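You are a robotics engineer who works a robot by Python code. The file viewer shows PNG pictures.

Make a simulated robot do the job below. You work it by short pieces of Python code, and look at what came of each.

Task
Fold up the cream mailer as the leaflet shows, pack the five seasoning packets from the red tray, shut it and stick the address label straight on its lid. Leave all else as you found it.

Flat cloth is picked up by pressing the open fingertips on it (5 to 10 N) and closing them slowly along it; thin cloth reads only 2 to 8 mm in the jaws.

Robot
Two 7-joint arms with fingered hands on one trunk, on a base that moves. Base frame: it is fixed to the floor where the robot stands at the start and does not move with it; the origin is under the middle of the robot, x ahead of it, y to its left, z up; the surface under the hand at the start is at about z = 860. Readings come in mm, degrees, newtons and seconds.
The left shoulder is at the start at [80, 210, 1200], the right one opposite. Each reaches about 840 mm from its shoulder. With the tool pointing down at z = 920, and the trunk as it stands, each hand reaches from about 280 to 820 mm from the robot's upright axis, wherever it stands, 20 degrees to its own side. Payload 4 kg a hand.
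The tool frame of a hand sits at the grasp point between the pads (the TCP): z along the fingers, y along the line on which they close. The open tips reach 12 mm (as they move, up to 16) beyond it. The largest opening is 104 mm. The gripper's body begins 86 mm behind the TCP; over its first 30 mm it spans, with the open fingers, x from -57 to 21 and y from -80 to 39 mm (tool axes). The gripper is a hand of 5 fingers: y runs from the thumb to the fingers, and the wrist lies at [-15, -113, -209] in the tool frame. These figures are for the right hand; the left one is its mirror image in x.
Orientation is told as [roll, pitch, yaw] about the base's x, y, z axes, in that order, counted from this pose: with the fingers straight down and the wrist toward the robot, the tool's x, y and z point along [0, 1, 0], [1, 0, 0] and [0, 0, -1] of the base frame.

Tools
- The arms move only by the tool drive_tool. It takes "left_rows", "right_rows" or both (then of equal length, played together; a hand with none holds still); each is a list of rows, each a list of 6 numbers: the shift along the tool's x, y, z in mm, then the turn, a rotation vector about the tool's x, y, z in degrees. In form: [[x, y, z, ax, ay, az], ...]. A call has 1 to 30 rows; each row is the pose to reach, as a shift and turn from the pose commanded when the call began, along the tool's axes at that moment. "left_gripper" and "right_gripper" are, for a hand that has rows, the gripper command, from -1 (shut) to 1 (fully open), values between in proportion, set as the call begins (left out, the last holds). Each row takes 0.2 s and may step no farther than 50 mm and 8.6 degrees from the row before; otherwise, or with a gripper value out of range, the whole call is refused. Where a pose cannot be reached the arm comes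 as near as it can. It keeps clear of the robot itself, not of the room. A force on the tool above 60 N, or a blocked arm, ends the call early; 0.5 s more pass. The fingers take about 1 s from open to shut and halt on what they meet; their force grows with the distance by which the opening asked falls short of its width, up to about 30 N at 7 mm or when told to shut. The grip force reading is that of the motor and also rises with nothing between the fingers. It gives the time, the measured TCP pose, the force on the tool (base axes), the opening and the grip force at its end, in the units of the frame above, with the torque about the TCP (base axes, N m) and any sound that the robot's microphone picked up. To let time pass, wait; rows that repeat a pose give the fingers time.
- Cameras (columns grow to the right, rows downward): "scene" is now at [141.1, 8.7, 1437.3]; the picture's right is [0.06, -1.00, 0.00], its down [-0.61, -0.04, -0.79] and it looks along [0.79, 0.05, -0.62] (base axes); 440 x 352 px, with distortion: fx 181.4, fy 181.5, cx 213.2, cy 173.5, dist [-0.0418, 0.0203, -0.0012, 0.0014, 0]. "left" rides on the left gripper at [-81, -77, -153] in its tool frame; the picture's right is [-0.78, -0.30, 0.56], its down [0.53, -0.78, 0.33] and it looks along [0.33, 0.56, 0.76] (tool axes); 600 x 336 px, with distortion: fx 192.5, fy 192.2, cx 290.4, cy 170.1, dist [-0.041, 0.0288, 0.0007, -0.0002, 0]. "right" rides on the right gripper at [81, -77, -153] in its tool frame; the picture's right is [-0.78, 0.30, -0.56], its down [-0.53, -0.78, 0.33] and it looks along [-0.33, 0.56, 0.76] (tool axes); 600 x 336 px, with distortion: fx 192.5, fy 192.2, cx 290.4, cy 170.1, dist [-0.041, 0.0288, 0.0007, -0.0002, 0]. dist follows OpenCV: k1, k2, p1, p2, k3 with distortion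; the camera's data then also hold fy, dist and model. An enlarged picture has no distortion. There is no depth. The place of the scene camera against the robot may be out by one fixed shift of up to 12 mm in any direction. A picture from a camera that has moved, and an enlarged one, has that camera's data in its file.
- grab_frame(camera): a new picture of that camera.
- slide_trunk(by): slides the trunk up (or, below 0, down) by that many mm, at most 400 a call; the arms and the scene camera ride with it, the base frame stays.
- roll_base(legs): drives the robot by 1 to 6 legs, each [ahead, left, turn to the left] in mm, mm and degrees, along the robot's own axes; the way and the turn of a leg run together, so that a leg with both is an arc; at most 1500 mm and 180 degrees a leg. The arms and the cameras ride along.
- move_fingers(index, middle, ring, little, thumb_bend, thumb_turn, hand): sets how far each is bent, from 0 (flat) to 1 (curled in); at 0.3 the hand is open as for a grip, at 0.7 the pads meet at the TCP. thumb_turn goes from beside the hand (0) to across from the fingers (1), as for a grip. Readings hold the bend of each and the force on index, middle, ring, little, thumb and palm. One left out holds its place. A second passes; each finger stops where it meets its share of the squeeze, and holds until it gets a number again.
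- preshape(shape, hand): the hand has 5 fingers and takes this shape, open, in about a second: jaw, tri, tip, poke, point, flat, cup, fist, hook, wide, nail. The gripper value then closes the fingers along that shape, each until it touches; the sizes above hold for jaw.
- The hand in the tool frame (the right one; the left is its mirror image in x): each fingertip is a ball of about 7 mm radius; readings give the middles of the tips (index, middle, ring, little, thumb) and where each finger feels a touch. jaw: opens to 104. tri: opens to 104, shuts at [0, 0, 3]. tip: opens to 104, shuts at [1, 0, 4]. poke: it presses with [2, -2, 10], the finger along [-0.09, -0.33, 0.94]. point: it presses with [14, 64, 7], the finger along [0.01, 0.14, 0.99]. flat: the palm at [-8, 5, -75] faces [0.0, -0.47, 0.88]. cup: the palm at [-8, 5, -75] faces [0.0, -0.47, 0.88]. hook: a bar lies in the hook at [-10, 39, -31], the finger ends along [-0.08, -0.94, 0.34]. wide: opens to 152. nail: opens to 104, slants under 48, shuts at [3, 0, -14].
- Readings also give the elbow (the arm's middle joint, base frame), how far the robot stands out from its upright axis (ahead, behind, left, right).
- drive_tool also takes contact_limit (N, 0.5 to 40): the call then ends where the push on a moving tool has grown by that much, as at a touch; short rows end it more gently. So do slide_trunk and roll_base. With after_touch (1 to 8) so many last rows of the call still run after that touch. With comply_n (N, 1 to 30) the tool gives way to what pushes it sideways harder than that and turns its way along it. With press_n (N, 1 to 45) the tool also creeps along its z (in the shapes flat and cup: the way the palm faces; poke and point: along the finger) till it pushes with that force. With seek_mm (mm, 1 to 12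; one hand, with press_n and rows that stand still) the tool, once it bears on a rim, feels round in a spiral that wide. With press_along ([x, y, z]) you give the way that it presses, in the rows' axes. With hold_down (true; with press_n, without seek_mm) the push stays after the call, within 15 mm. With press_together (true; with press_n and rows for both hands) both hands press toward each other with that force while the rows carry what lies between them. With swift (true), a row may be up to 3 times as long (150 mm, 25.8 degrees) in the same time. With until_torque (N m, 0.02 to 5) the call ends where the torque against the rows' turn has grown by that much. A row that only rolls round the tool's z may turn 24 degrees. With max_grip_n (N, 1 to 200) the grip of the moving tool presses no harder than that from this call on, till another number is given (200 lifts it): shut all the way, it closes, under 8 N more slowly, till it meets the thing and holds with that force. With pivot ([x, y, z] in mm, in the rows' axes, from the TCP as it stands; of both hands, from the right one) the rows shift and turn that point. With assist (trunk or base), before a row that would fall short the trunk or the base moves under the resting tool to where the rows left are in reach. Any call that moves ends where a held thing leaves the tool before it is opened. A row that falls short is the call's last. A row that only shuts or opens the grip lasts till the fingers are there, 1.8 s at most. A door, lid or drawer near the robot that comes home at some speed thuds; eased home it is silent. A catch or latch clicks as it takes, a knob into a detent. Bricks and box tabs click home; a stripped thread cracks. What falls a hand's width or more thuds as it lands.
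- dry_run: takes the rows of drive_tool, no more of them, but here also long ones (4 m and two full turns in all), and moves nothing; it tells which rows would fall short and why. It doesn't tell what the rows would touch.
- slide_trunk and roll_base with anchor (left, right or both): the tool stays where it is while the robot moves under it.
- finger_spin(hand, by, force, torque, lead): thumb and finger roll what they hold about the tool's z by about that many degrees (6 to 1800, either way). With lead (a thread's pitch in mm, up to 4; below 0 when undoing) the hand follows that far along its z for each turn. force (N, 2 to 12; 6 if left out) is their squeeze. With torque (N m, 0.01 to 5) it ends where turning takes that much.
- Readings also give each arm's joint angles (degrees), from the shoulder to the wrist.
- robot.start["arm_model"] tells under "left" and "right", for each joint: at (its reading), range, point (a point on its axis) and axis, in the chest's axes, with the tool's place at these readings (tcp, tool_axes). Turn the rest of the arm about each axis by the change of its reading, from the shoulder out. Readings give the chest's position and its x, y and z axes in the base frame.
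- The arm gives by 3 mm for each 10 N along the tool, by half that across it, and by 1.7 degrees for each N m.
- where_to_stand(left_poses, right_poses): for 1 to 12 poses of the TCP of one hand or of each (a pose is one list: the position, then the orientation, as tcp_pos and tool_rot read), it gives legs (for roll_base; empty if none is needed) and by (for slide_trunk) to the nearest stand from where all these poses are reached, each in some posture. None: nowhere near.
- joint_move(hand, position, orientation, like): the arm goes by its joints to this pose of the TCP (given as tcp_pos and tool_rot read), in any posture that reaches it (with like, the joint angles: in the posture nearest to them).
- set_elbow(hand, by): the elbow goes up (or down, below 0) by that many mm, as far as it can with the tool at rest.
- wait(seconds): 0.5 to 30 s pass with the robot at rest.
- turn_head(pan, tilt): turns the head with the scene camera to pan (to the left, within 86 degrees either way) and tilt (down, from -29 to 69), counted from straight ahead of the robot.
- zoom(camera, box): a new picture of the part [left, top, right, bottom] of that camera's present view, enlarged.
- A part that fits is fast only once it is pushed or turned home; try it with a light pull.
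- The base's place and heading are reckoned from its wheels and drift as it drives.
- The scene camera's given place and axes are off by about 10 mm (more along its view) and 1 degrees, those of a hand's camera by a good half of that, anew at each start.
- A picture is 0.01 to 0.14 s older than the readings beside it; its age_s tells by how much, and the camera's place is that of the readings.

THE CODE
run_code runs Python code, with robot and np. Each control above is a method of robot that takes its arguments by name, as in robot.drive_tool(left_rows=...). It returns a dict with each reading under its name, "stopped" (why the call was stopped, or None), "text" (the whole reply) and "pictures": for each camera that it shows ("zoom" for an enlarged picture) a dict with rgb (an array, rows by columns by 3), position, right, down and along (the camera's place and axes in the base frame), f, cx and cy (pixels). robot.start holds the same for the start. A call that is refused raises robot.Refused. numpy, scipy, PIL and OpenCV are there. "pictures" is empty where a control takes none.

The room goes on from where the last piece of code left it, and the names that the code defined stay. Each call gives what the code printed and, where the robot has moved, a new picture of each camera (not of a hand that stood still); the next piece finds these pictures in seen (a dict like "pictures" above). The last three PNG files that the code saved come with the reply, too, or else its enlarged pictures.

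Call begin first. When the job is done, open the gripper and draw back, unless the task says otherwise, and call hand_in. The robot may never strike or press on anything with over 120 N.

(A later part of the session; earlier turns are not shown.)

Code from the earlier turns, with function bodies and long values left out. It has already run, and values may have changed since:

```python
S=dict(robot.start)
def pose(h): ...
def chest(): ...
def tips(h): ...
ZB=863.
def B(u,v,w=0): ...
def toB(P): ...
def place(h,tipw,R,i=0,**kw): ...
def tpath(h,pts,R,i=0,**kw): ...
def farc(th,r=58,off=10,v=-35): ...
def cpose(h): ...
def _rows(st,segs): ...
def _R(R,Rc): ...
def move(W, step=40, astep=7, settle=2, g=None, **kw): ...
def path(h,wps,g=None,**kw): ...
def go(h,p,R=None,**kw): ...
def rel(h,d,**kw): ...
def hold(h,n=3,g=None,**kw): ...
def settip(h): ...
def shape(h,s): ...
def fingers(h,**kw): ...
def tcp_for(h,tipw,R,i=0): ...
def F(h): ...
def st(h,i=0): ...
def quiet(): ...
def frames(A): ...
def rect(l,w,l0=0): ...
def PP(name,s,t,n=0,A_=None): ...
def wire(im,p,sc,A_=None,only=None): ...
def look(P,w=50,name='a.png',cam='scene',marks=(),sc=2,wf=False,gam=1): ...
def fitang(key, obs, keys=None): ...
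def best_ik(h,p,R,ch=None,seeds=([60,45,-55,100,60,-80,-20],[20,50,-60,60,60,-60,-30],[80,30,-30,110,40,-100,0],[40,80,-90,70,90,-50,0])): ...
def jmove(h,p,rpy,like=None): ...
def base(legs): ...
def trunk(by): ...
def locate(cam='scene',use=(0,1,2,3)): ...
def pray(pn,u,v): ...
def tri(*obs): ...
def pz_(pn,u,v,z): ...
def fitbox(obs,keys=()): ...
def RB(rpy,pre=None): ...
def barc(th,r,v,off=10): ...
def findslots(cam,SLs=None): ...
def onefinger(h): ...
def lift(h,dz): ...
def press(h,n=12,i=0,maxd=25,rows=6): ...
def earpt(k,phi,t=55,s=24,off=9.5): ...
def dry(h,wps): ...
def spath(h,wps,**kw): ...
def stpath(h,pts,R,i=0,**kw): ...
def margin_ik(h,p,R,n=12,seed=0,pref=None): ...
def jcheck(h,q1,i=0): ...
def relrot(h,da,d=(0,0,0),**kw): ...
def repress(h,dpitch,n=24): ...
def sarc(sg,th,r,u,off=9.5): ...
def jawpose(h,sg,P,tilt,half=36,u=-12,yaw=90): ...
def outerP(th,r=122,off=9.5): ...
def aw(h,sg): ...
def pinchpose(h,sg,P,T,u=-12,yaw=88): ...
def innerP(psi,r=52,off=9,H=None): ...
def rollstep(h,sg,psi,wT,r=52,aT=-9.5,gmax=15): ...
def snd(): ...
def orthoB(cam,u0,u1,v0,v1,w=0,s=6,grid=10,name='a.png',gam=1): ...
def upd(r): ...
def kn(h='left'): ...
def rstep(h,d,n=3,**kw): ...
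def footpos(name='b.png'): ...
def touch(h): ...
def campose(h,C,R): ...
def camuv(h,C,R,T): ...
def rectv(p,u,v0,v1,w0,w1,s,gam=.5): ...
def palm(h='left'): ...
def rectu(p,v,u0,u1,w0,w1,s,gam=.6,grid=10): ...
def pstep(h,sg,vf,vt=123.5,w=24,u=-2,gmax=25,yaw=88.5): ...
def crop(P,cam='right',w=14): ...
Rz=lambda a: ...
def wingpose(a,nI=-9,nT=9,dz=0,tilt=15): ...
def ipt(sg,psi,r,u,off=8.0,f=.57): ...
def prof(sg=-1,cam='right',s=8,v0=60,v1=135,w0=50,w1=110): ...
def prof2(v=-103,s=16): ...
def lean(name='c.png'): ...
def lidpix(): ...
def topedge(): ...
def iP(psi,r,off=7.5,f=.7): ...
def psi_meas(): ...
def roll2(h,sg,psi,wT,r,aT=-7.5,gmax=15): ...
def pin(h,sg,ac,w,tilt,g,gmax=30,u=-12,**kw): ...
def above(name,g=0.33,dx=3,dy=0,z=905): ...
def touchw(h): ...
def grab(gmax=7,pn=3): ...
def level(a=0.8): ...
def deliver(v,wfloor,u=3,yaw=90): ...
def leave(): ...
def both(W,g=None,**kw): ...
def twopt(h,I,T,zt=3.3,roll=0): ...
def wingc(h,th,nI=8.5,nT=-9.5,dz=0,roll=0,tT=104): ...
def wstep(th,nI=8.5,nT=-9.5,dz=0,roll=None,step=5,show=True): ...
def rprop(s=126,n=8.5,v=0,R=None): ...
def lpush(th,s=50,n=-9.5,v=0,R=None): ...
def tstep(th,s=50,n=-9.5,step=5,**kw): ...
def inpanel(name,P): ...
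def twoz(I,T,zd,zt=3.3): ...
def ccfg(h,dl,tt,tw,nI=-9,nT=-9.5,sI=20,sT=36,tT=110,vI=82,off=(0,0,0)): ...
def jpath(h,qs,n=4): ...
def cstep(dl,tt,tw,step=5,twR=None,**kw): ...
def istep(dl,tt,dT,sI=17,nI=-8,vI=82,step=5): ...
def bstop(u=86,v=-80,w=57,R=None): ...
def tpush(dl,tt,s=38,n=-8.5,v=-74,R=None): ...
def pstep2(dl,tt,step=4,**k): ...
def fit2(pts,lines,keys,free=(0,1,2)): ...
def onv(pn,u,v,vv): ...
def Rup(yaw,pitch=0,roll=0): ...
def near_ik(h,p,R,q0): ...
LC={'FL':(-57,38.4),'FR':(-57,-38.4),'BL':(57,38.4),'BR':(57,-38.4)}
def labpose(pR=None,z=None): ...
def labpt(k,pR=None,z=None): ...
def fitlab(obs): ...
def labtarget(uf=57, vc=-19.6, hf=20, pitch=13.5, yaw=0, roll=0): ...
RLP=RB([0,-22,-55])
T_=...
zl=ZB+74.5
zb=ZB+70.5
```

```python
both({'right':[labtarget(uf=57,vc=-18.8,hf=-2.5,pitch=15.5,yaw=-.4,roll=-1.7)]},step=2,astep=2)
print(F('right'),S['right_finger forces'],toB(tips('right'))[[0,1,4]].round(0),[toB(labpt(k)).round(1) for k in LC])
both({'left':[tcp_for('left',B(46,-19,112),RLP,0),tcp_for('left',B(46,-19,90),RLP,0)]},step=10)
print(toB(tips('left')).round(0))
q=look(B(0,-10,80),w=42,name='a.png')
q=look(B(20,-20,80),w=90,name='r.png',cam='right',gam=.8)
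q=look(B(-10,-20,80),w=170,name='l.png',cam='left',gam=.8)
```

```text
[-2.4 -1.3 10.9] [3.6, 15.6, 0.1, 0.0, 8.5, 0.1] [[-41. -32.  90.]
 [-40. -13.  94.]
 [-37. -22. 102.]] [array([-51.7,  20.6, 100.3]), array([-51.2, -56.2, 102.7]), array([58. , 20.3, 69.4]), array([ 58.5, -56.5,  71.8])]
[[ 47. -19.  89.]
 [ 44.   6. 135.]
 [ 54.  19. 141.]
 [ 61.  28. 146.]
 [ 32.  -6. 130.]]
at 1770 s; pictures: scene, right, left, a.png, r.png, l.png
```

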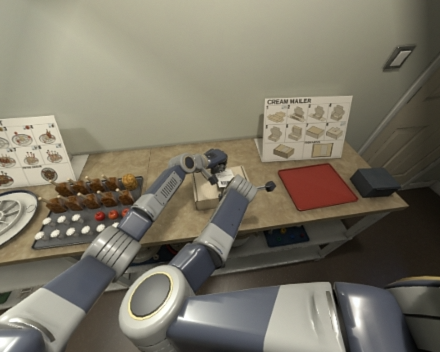

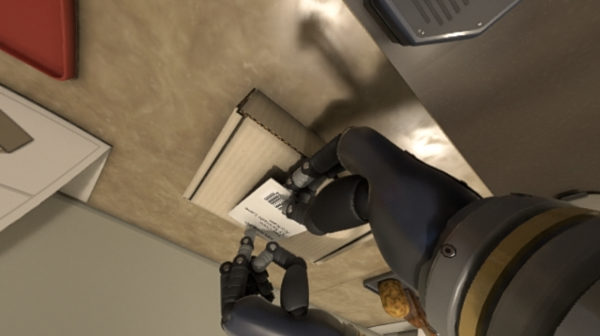

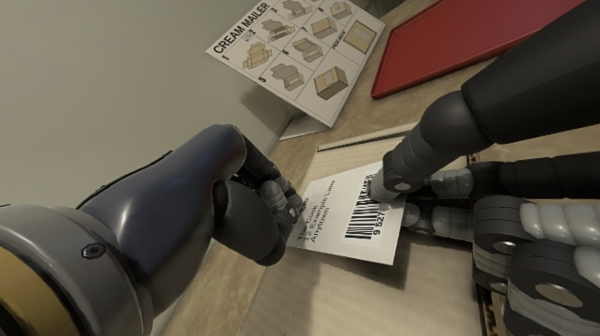

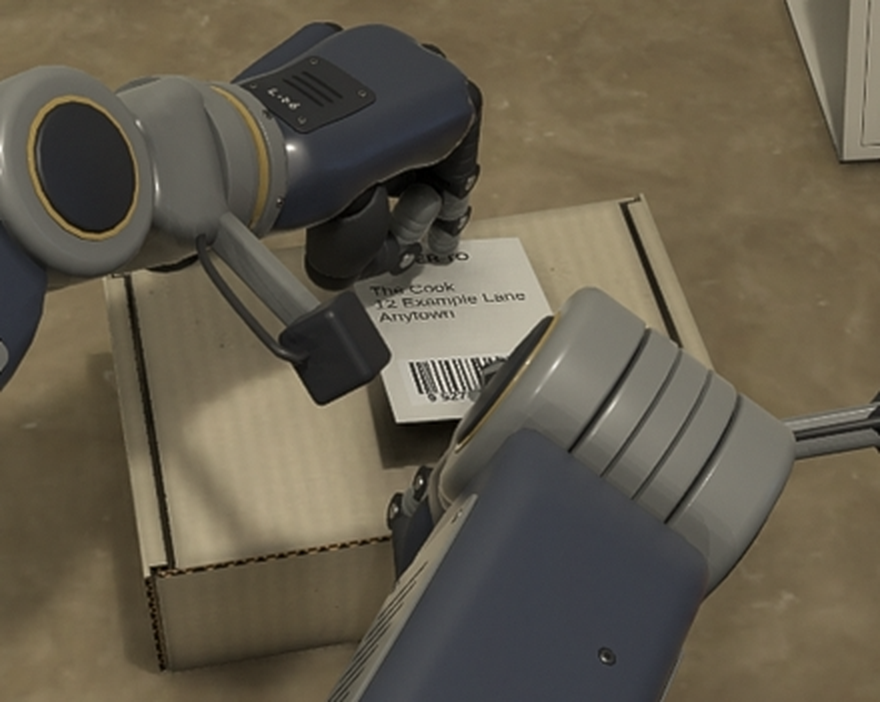

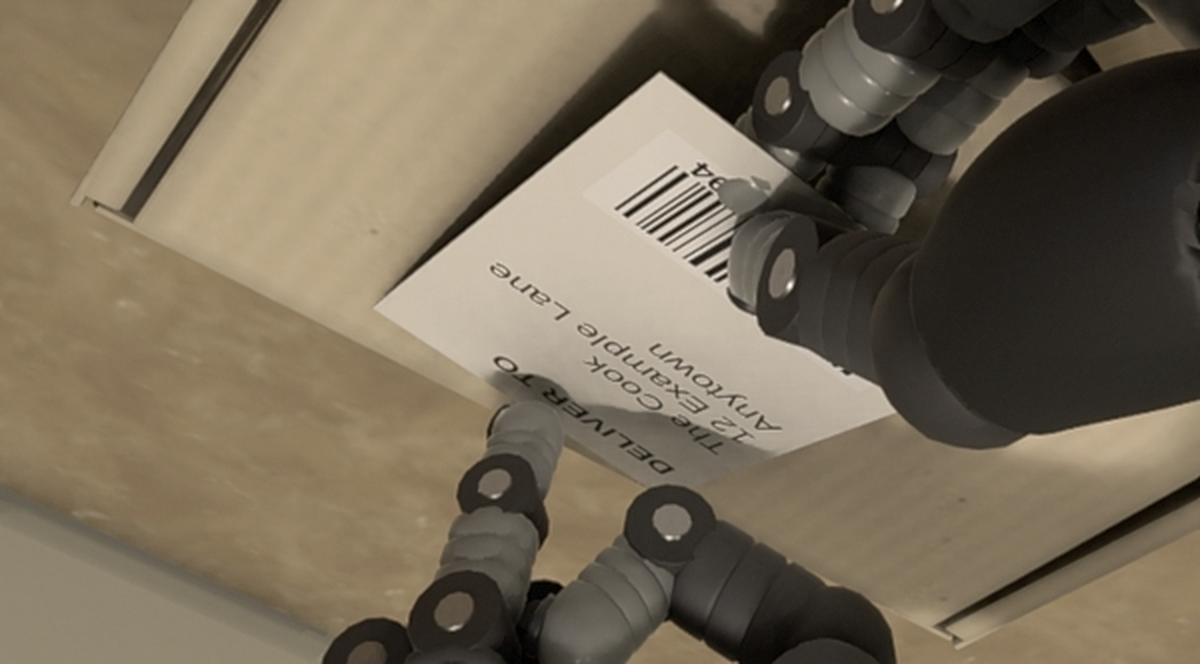

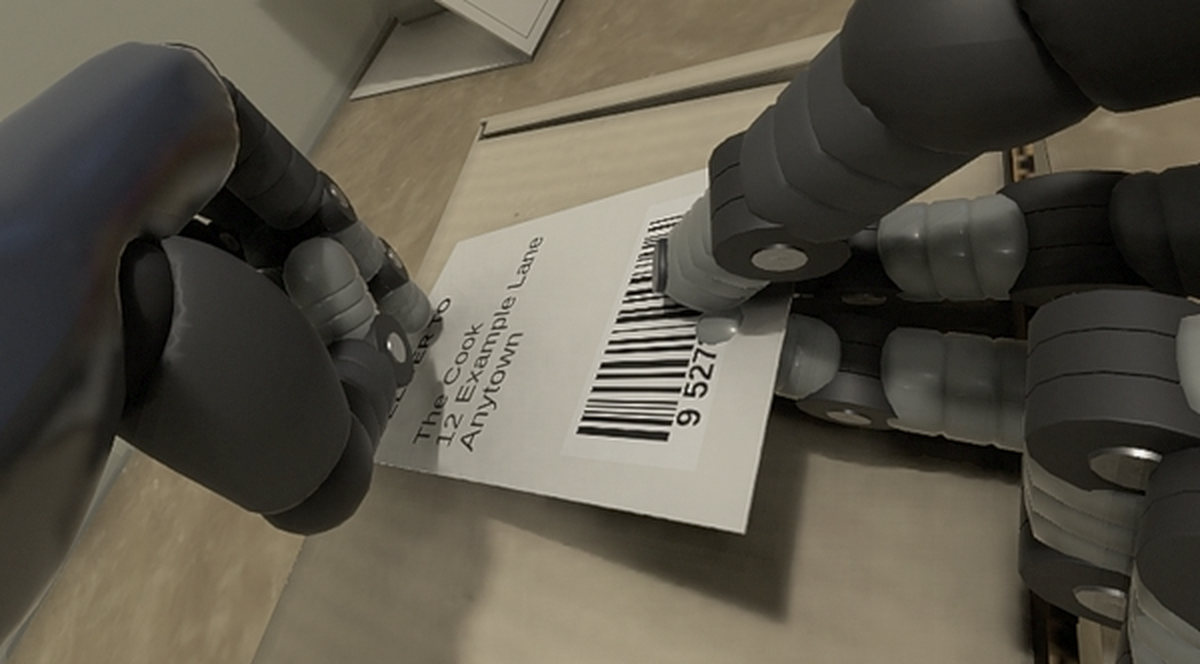

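```python
both({'left':[tcp_for('left',B(48,-10,105),RLP,0),tcp_for('left',B(48,60,135),RLP,0)]},step=12)
both({'right':[labtarget(uf=57,vc=-18.8,hf=7,pitch=17.5,yaw=-.4,roll=-1.7)]},step=2,astep=2)
print(F('right'),S['right_finger forces'],toB(tips('right'))[[0,1,4]].round(0),[toB(labpt(k)).round(1) for k in LC])
q=look(B(0,-10,80),w=42,name='a.png')
q=look(B(10,-20,80),w=110,name='r.png',cam='right',gam=.8)
q=look(B(-10,-20,80),w=150,name='l.png',cam='left',gam=.8)
```

```text
[ 0.2  0.1 -0.1] [3.7, 2.8, 0.0, 0.1, 6.4, 0.0] [[-40. -31.  99.]
 [-41. -12.  98.]
 [-38. -21. 110.]] [array([-50.5,  21.1, 109.1]), array([-50.4, -55.7, 111.4]), array([58.3, 20.3, 75. ]), array([ 58.4, -56.5,  77.2])]
at 1775 s; pictures: scene, right, left, a.png, r.png, l.png
```

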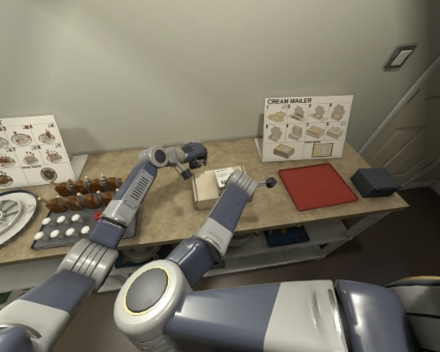

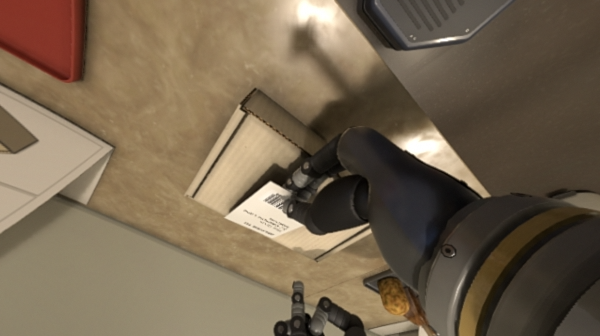

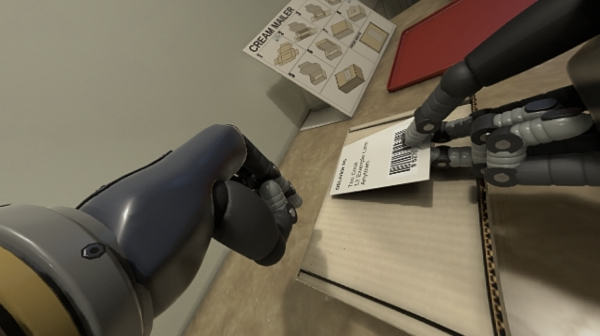

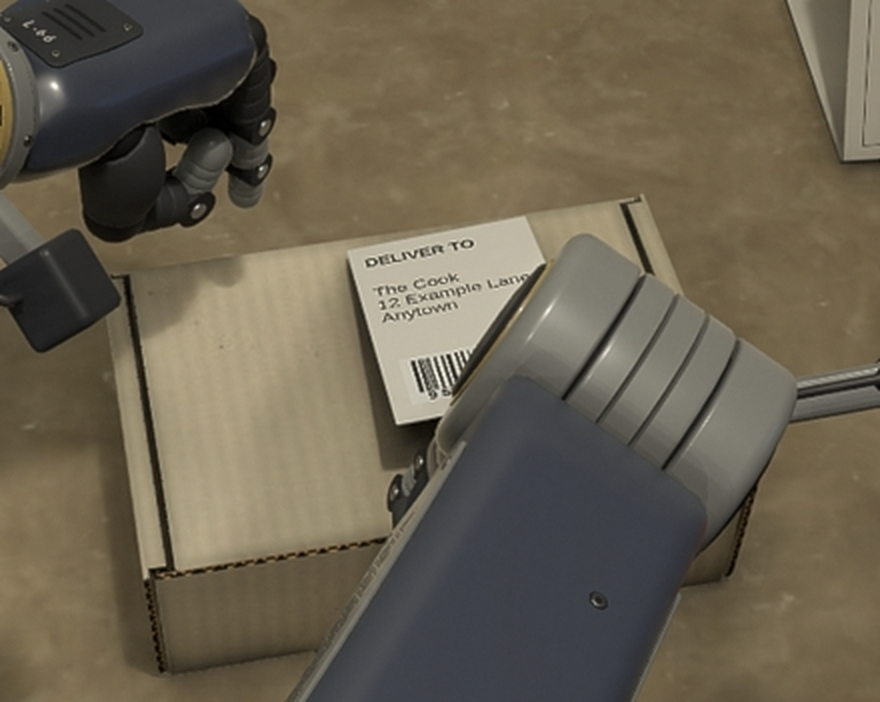

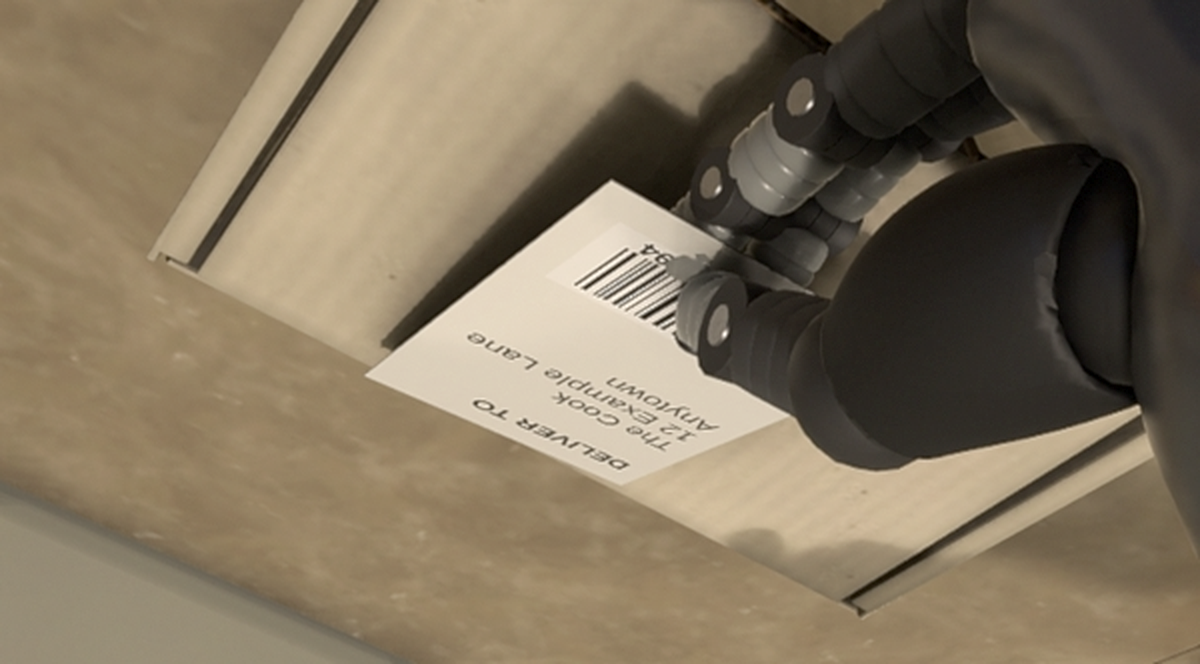

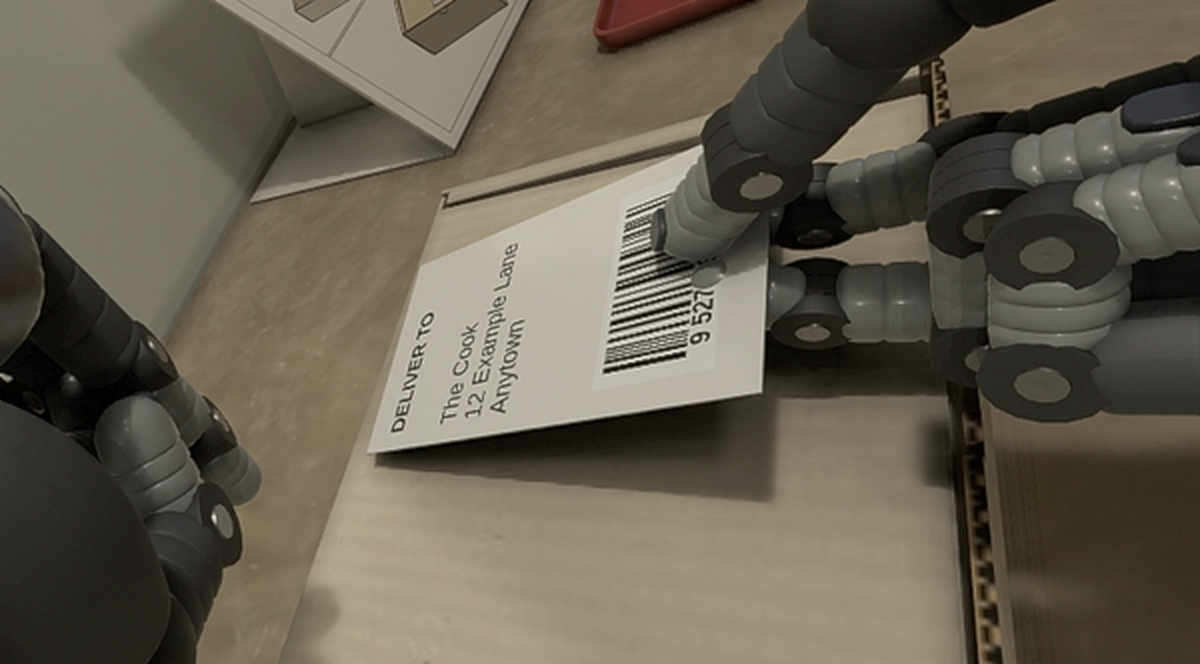

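```python
T_={'BL':tri(('a',348,252),('r',621,484),('l',369,453)),'BR':tri(('a',526,216),('r',365,376),('l',421,265)),'FL':tri(('a',395,425),('l',761,393)),
'boxBR':tri(('a',646,194),('r',149,259),('l',442,189))}
for k,v in T_.items(): print(k,toB(v[0]).round(1),v[1], toB(labpt(k)).round(1) if k in LC else '')
fitlab([('r','FR',612,179),('r','BR',365,376),('r','BL',621,484),('a','FL',395,425),('a','BL',348,252),('a','BR',526,216),('l','FL',761,393),('l','BL',369,453),('l','BR',421,265)])
print([toB(labpt(k)).round(1) for k in LC])
```

```text
BL [58.1 17.5 79.2] 1.6 [58.3 20.3 75. ]
BR [ 58.2 -58.   85.6] 2.0 [ 58.4 -56.5  77.2]
FL [-51.4  19.6 104.5] 0.7 [-50.5  21.1 109.1]
boxBR [  72.2 -115.    73.3] 2.6 
{'t': array([ -3.8, -10.6,  44.4]), 'r': array([-0.6, -9.2, -3.5])} [-2.9  1.  -5.8 -1.  -0.8  3.2 -5.1  2.5 -4.6  3.1 -2.7  5.3  1.4  0.3 -0.8  0.5  3.  -1.5]
[array([-52.6,  21.6, 106.2]), array([-53.4, -55. , 112.1]), array([58.1, 18.4, 79.3]), array([ 57.4, -58.2,  85.2])]
at 1775 s; pictures: none, as the robot has not moved
```

```python
both({'right':[labtarget(uf=55.5,vc=-18.3,hf=7,pitch=18,yaw=0,roll=0)]},step=3,astep=2)
print(F('right'),S['right_finger forces'],toB(tips('right'))[[0,1,4]].round(0),[toB(labpt(k)).round(1) for k in LC],S['right_joint angles'])
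q=look(B(0,-10,80),w=42,name='a.png')
q=look(B(10,-20,80),w=110,name='r.png',cam='right',gam=.8)
q=look(B(-10,-20,80),w=150,name='l.png',cam='left',gam=.8)
```

```text
[-0.   0.2  0.2] [3.6, 2.8, 0.1, 0.0, 6.5, 0.0] [[-41. -32.  99.]
 [-41. -13. 100.]
 [-37. -23. 111.]] [array([-52.5,  20. , 111.4]), array([-52.7, -56.8, 111.8]), array([56.1, 19.5, 76.6]), array([ 55.8, -57.3,  76.9])] [-62.9, 71.9, 106.8, 95.2, -48.4, -58.1, 134.7]
at 1776 s; pictures: scene, right, a.png, r.png, l.png
```

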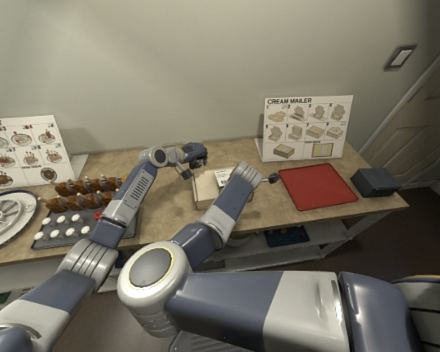

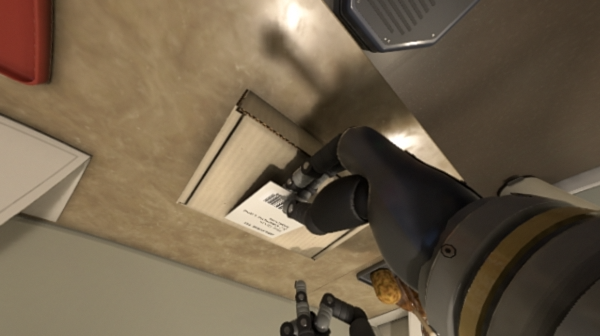

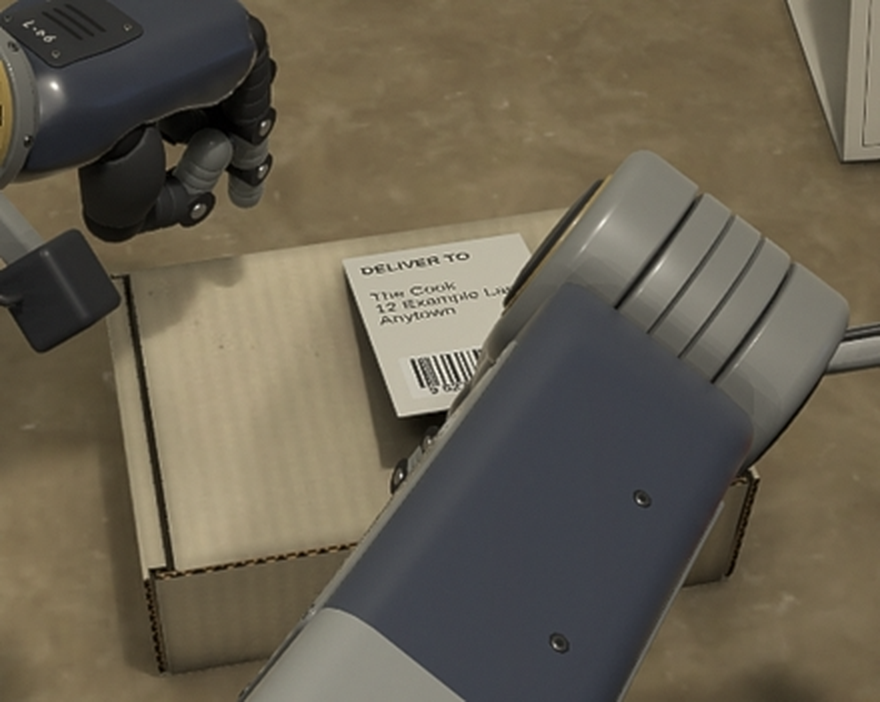

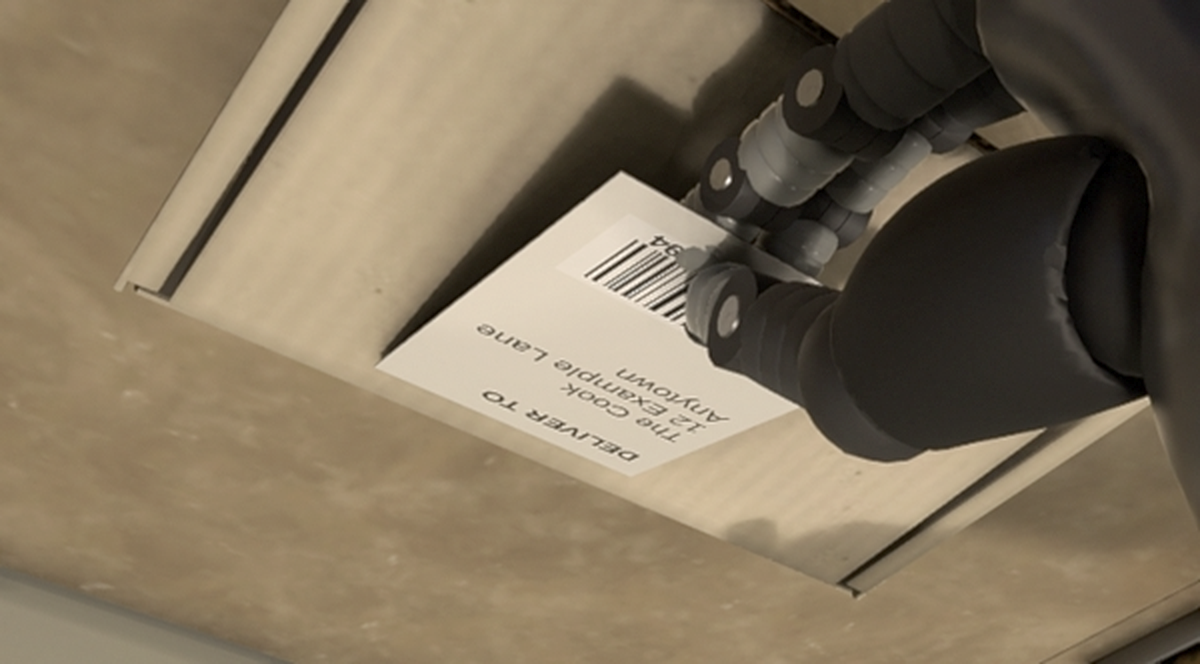

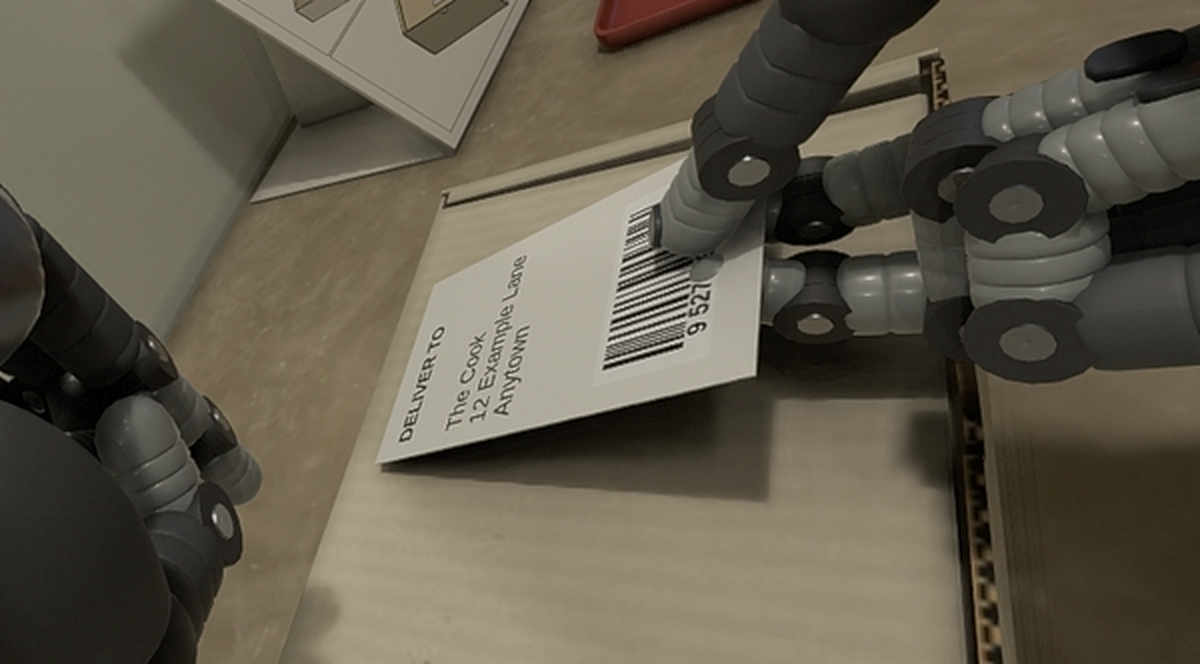

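```python
both({'right':[labtarget(uf=55.5,vc=-18.3,hf=3,pitch=18,yaw=0,roll=0)]},step=2,astep=2)
print(F('right'),S['right_finger forces'],toB(tips('right'))[[0,1,4]].round(0),[toB(labpt(k)).round(1) for k in LC])
q=look(B(0,-10,80),w=42,name='a.png')
q=look(B(10,-20,80),w=110,name='r.png',cam='right',gam=.8)
q=look(B(-10,-20,80),w=150,name='l.png',cam='left',gam=.8)
```

```text
[-0.8  0.3  0. ] [4.0, 3.1, 0.1, 0.0, 6.9, 0.0] [[-41. -30.  95.]
 [-42. -14.  95.]
 [-38. -22. 106.]] [array([-53.1,  20.6, 106.2]), array([-53.3, -56.2, 106.5]), array([55.1, 20.2, 70.3]), array([ 54.9, -56.6,  70.6])]
at 1777 s; pictures: scene, right, a.png, r.png, l.png
```

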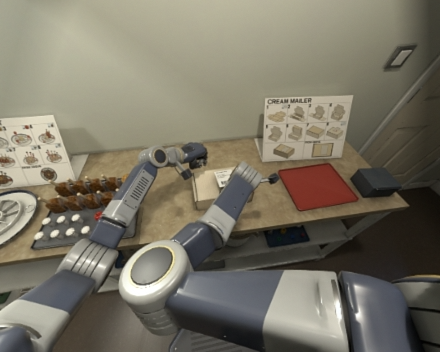

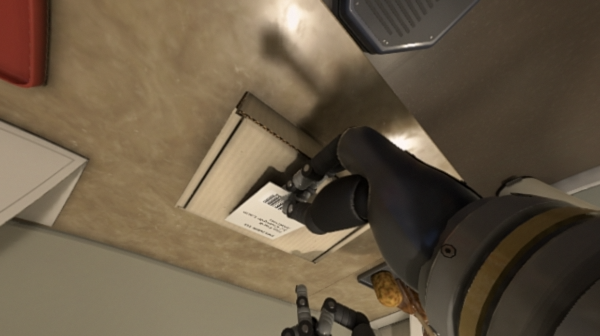

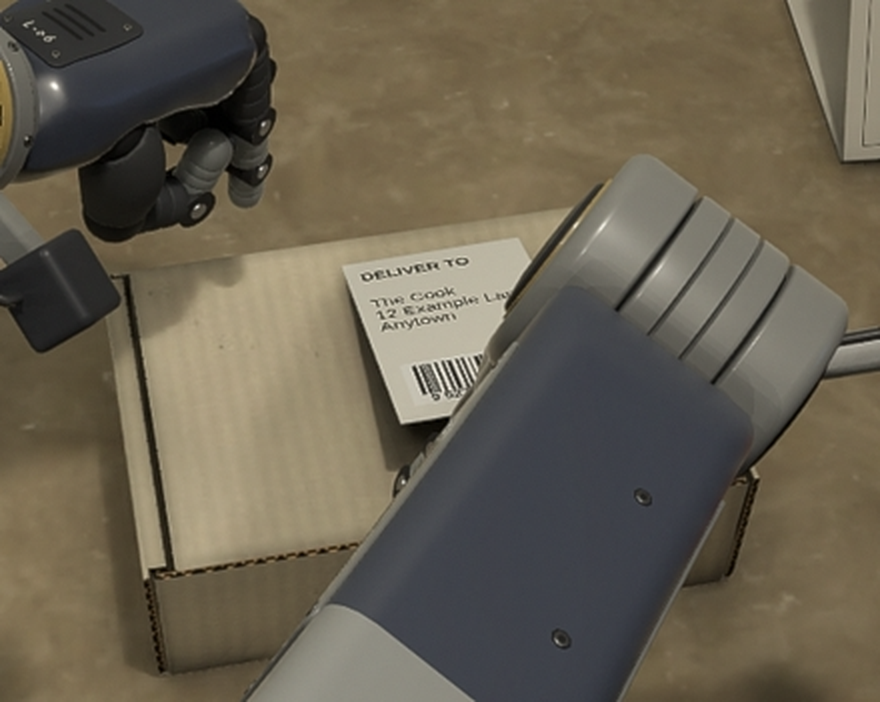

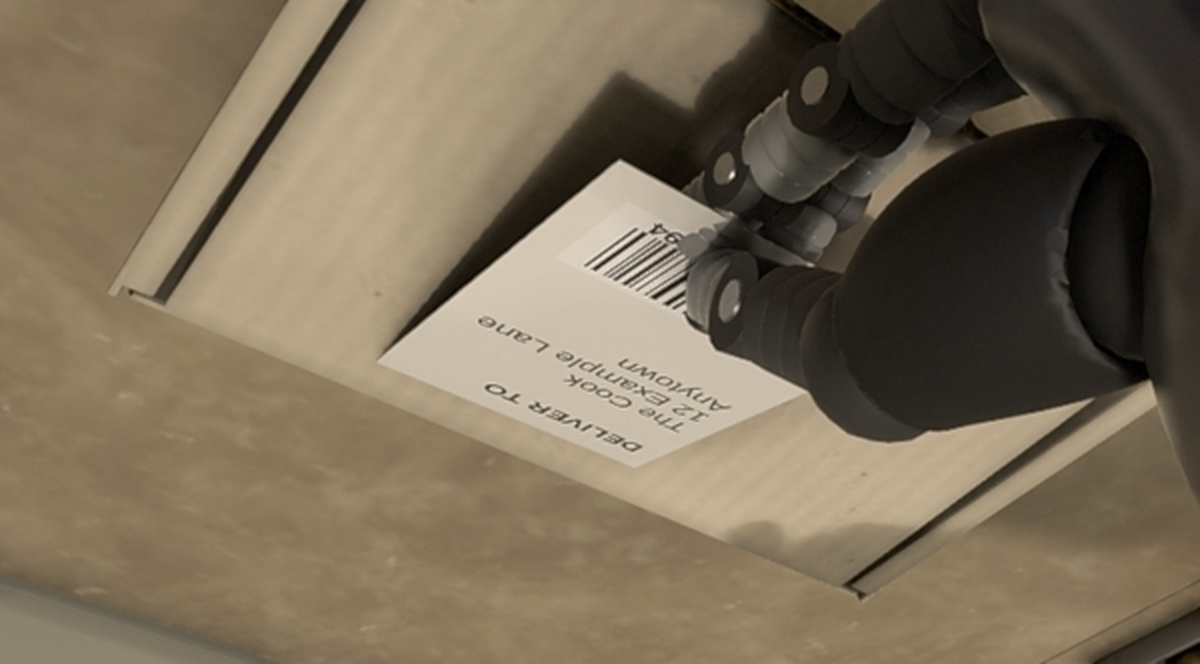

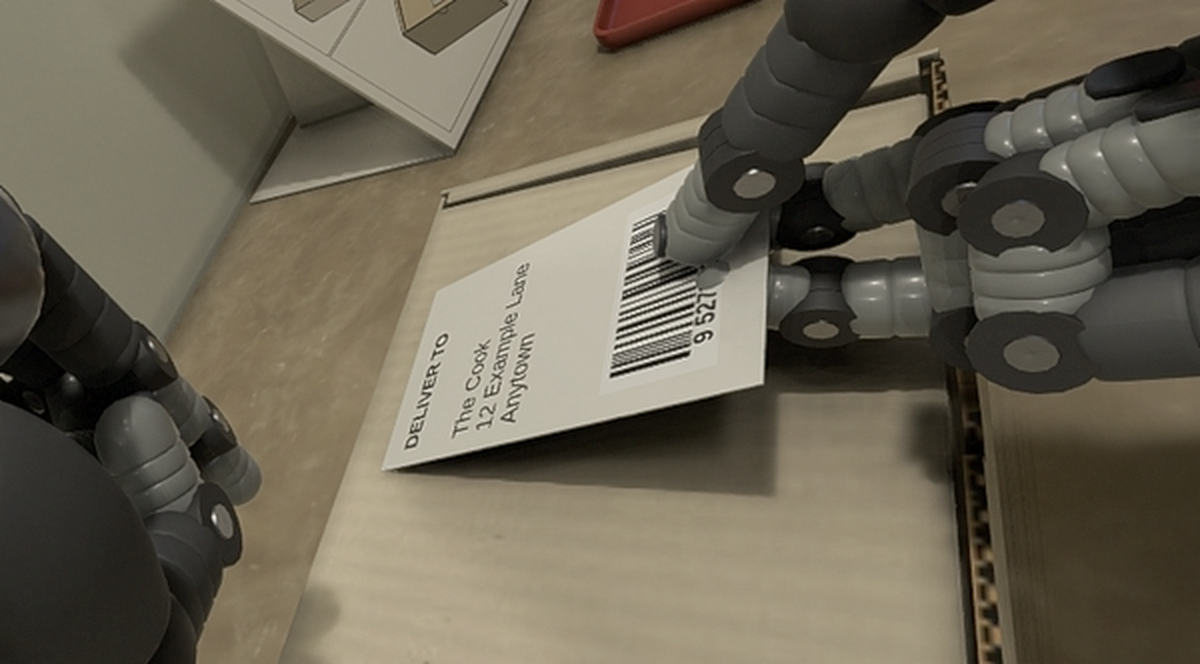

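```python
zl=ZB+72; zb=ZB+71
for pn,lab,box in (('a',((343,266),(516,238)),((200,259),(560,209))),('r',((635,467),(377,361)),((830,588),(170,312))),('l',((383,470),(436,291)),((283,660),(440,212)))):
    L_=[toB(pz_(pn,*x,zl)) for x in lab]; Bx=[toB(pz_(pn,*x,zb)) for x in box]
    ang=lambda P:np.degrees(np.arctan2(-(P[0][0]-P[1][0]),P[0][1]-P[1][1]))
    print(pn,'label',np.round(L_,1).tolist(),round(ang(L_),2),'box',np.round(Bx,1).tolist(),round(ang(Bx),2))
print(toB(tri(('a',343,266),('r',635,467),('l',383,470))[0]),toB(tri(('a',516,238),('r',377,361),('l',436,291))[0]),toB(tri(('a',402,423),('l',764,384))[0]))
```

```text
a label [[58.6, 18.5, 72.0], [60.4, -56.7, 72.0]] 1.37 box [[74.7, 77.0, 71.0], [74.2, -79.7, 71.0]] -0.2
r label [[56.4, 21.7, 72.0], [58.1, -53.9, 72.0]] 1.32 box [[72.6, 106.8, 71.0], [71.6, -100.0, 71.0]] -0.26
l label [[56.4, 20.1, 72.0], [59.3, -56.6, 72.0]] 2.16 box [[70.3, 84.9, 71.0], [71.4, -103.0, 71.0]] 0.35
[55.5 20.1 73.7] [ 57.5 -55.   73.9] [-51.4  17.2 104.6]
at 1777 s; pictures: none, as the robot has not moved
```

```python
both({'right':[labtarget(uf=55.5,vc=-18.3,hf=8,pitch=18,yaw=0,roll=0)]},step=2,astep=2)
q=look(B(10,-20,80),w=110,name='r.png',cam='right',gam=.8)
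both({'right':[labtarget(uf=54,vc=-18.5,hf=8,pitch=18,yaw=-1.2,roll=0)]},step=2,astep=2)
both({'right':[labtarget(uf=54,vc=-18.5,hf=4.5,pitch=18,yaw=-1.2,roll=0)]},step=1.5,astep=2)
print(F('right'),S['right_finger forces'],toB(tips('right'))[[0,1,4]].round(0),[toB(labpt(k)).round(1) for k in LC])
q=look(B(0,-10,80),w=42,name='a.png')
q=look(B(10,-20,80),w=110,name='r.png',cam='right',gam=.8)
q=look(B(-10,-20,80),w=150,name='l.png',cam='left',gam=.8)
```

```text
[-0.2  0.2  0. ] [3.6, 3.3, 0.0, 0.0, 6.9, 0.0] [[-43. -29.  99.]
 [-43. -12. 100.]
 [-40. -21. 110.]] [array([-54.3,  21.9, 110.6]), array([-55.5, -54.9, 110.4]), array([54.2, 20.4, 75.7]), array([ 53. , -56.4,  75.5])]
at 1781 s; pictures: scene, right, a.png, r.png, l.png
```

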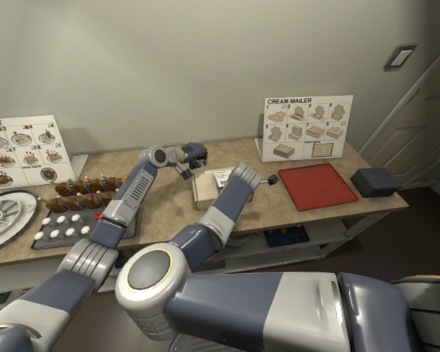

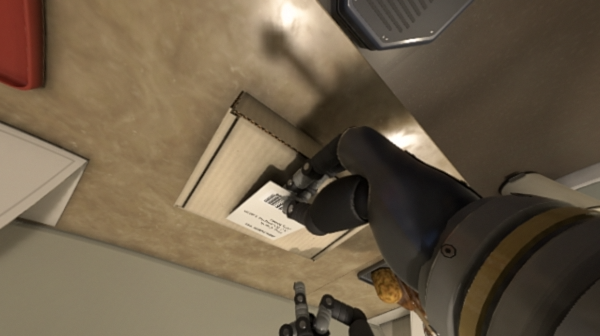

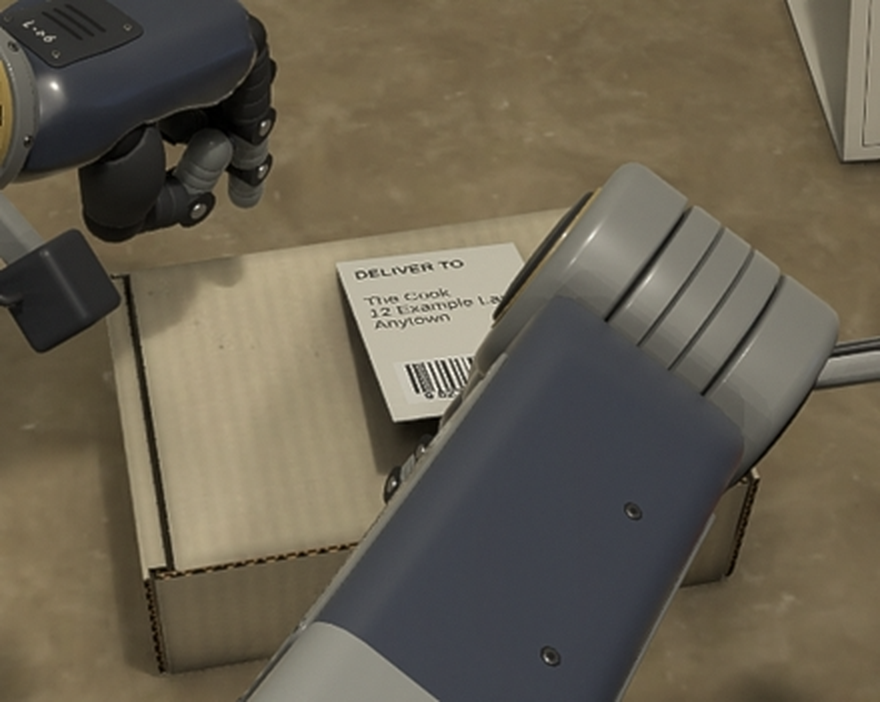

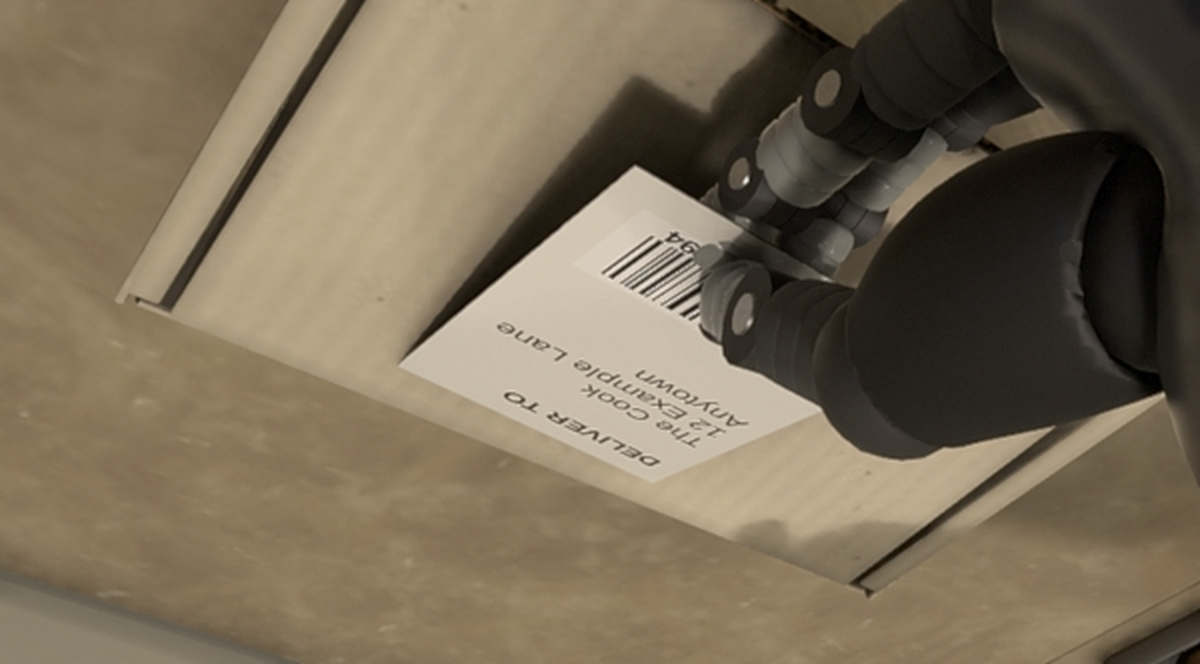

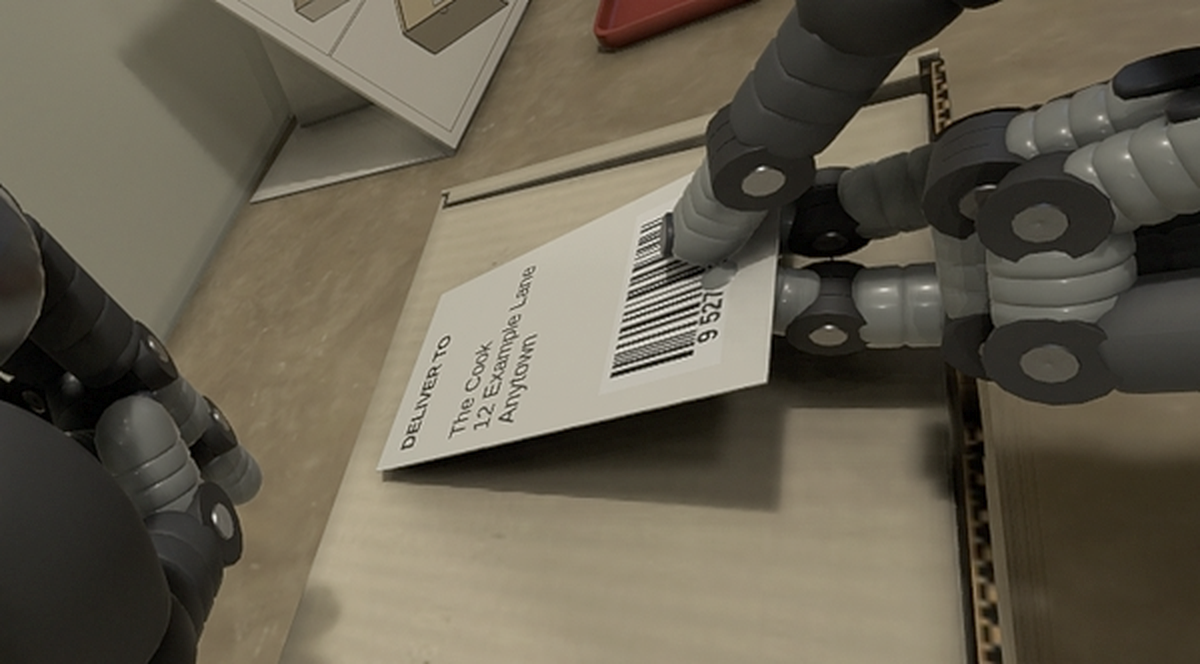

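```python
print(toB(tri(('a',336,264),('r',654,483),('l',377,470))[0]),toB(tri(('a',513,242),('r',399,365),('l',441,296))[0]),toB(tri(('a',393,421),('l',767,381))[0]))
p,R=pose('right')
r=rstep('right',[0,-1.5,-3.5],n=4)
print(F('right'),S['right_finger forces'],toB(tips('right'))[[0,1,4]].round(0),[toB(labpt(k)).round(1) for k in LC])
q=look(B(0,-10,80),w=42,name='a.png')
q=look(B(10,-20,80),w=110,name='r.png',cam='right',gam=.8)
q=look(B(-10,-20,80),w=150,name='l.png',cam='left',gam=.8)
```

```text
[53.2 23.4 78.9] [ 54.4 -51.9  74.7] [-53.6  20.9 110.1]
[ 0.1  0.1 -0.1] [3.7, 3.2, 0.1, 0.0, 7.0, 0.1] [[-44. -30.  95.]
 [-44. -13.  96.]
 [-41. -22. 106.]] [array([-55.8,  20.9, 106.5]), array([-57. , -55.8, 106.3]), array([52.7, 19.4, 71.6]), array([ 51.5, -57.4,  71.4])]
at 1782 s; pictures: scene, a.png, r.png, l.png
```

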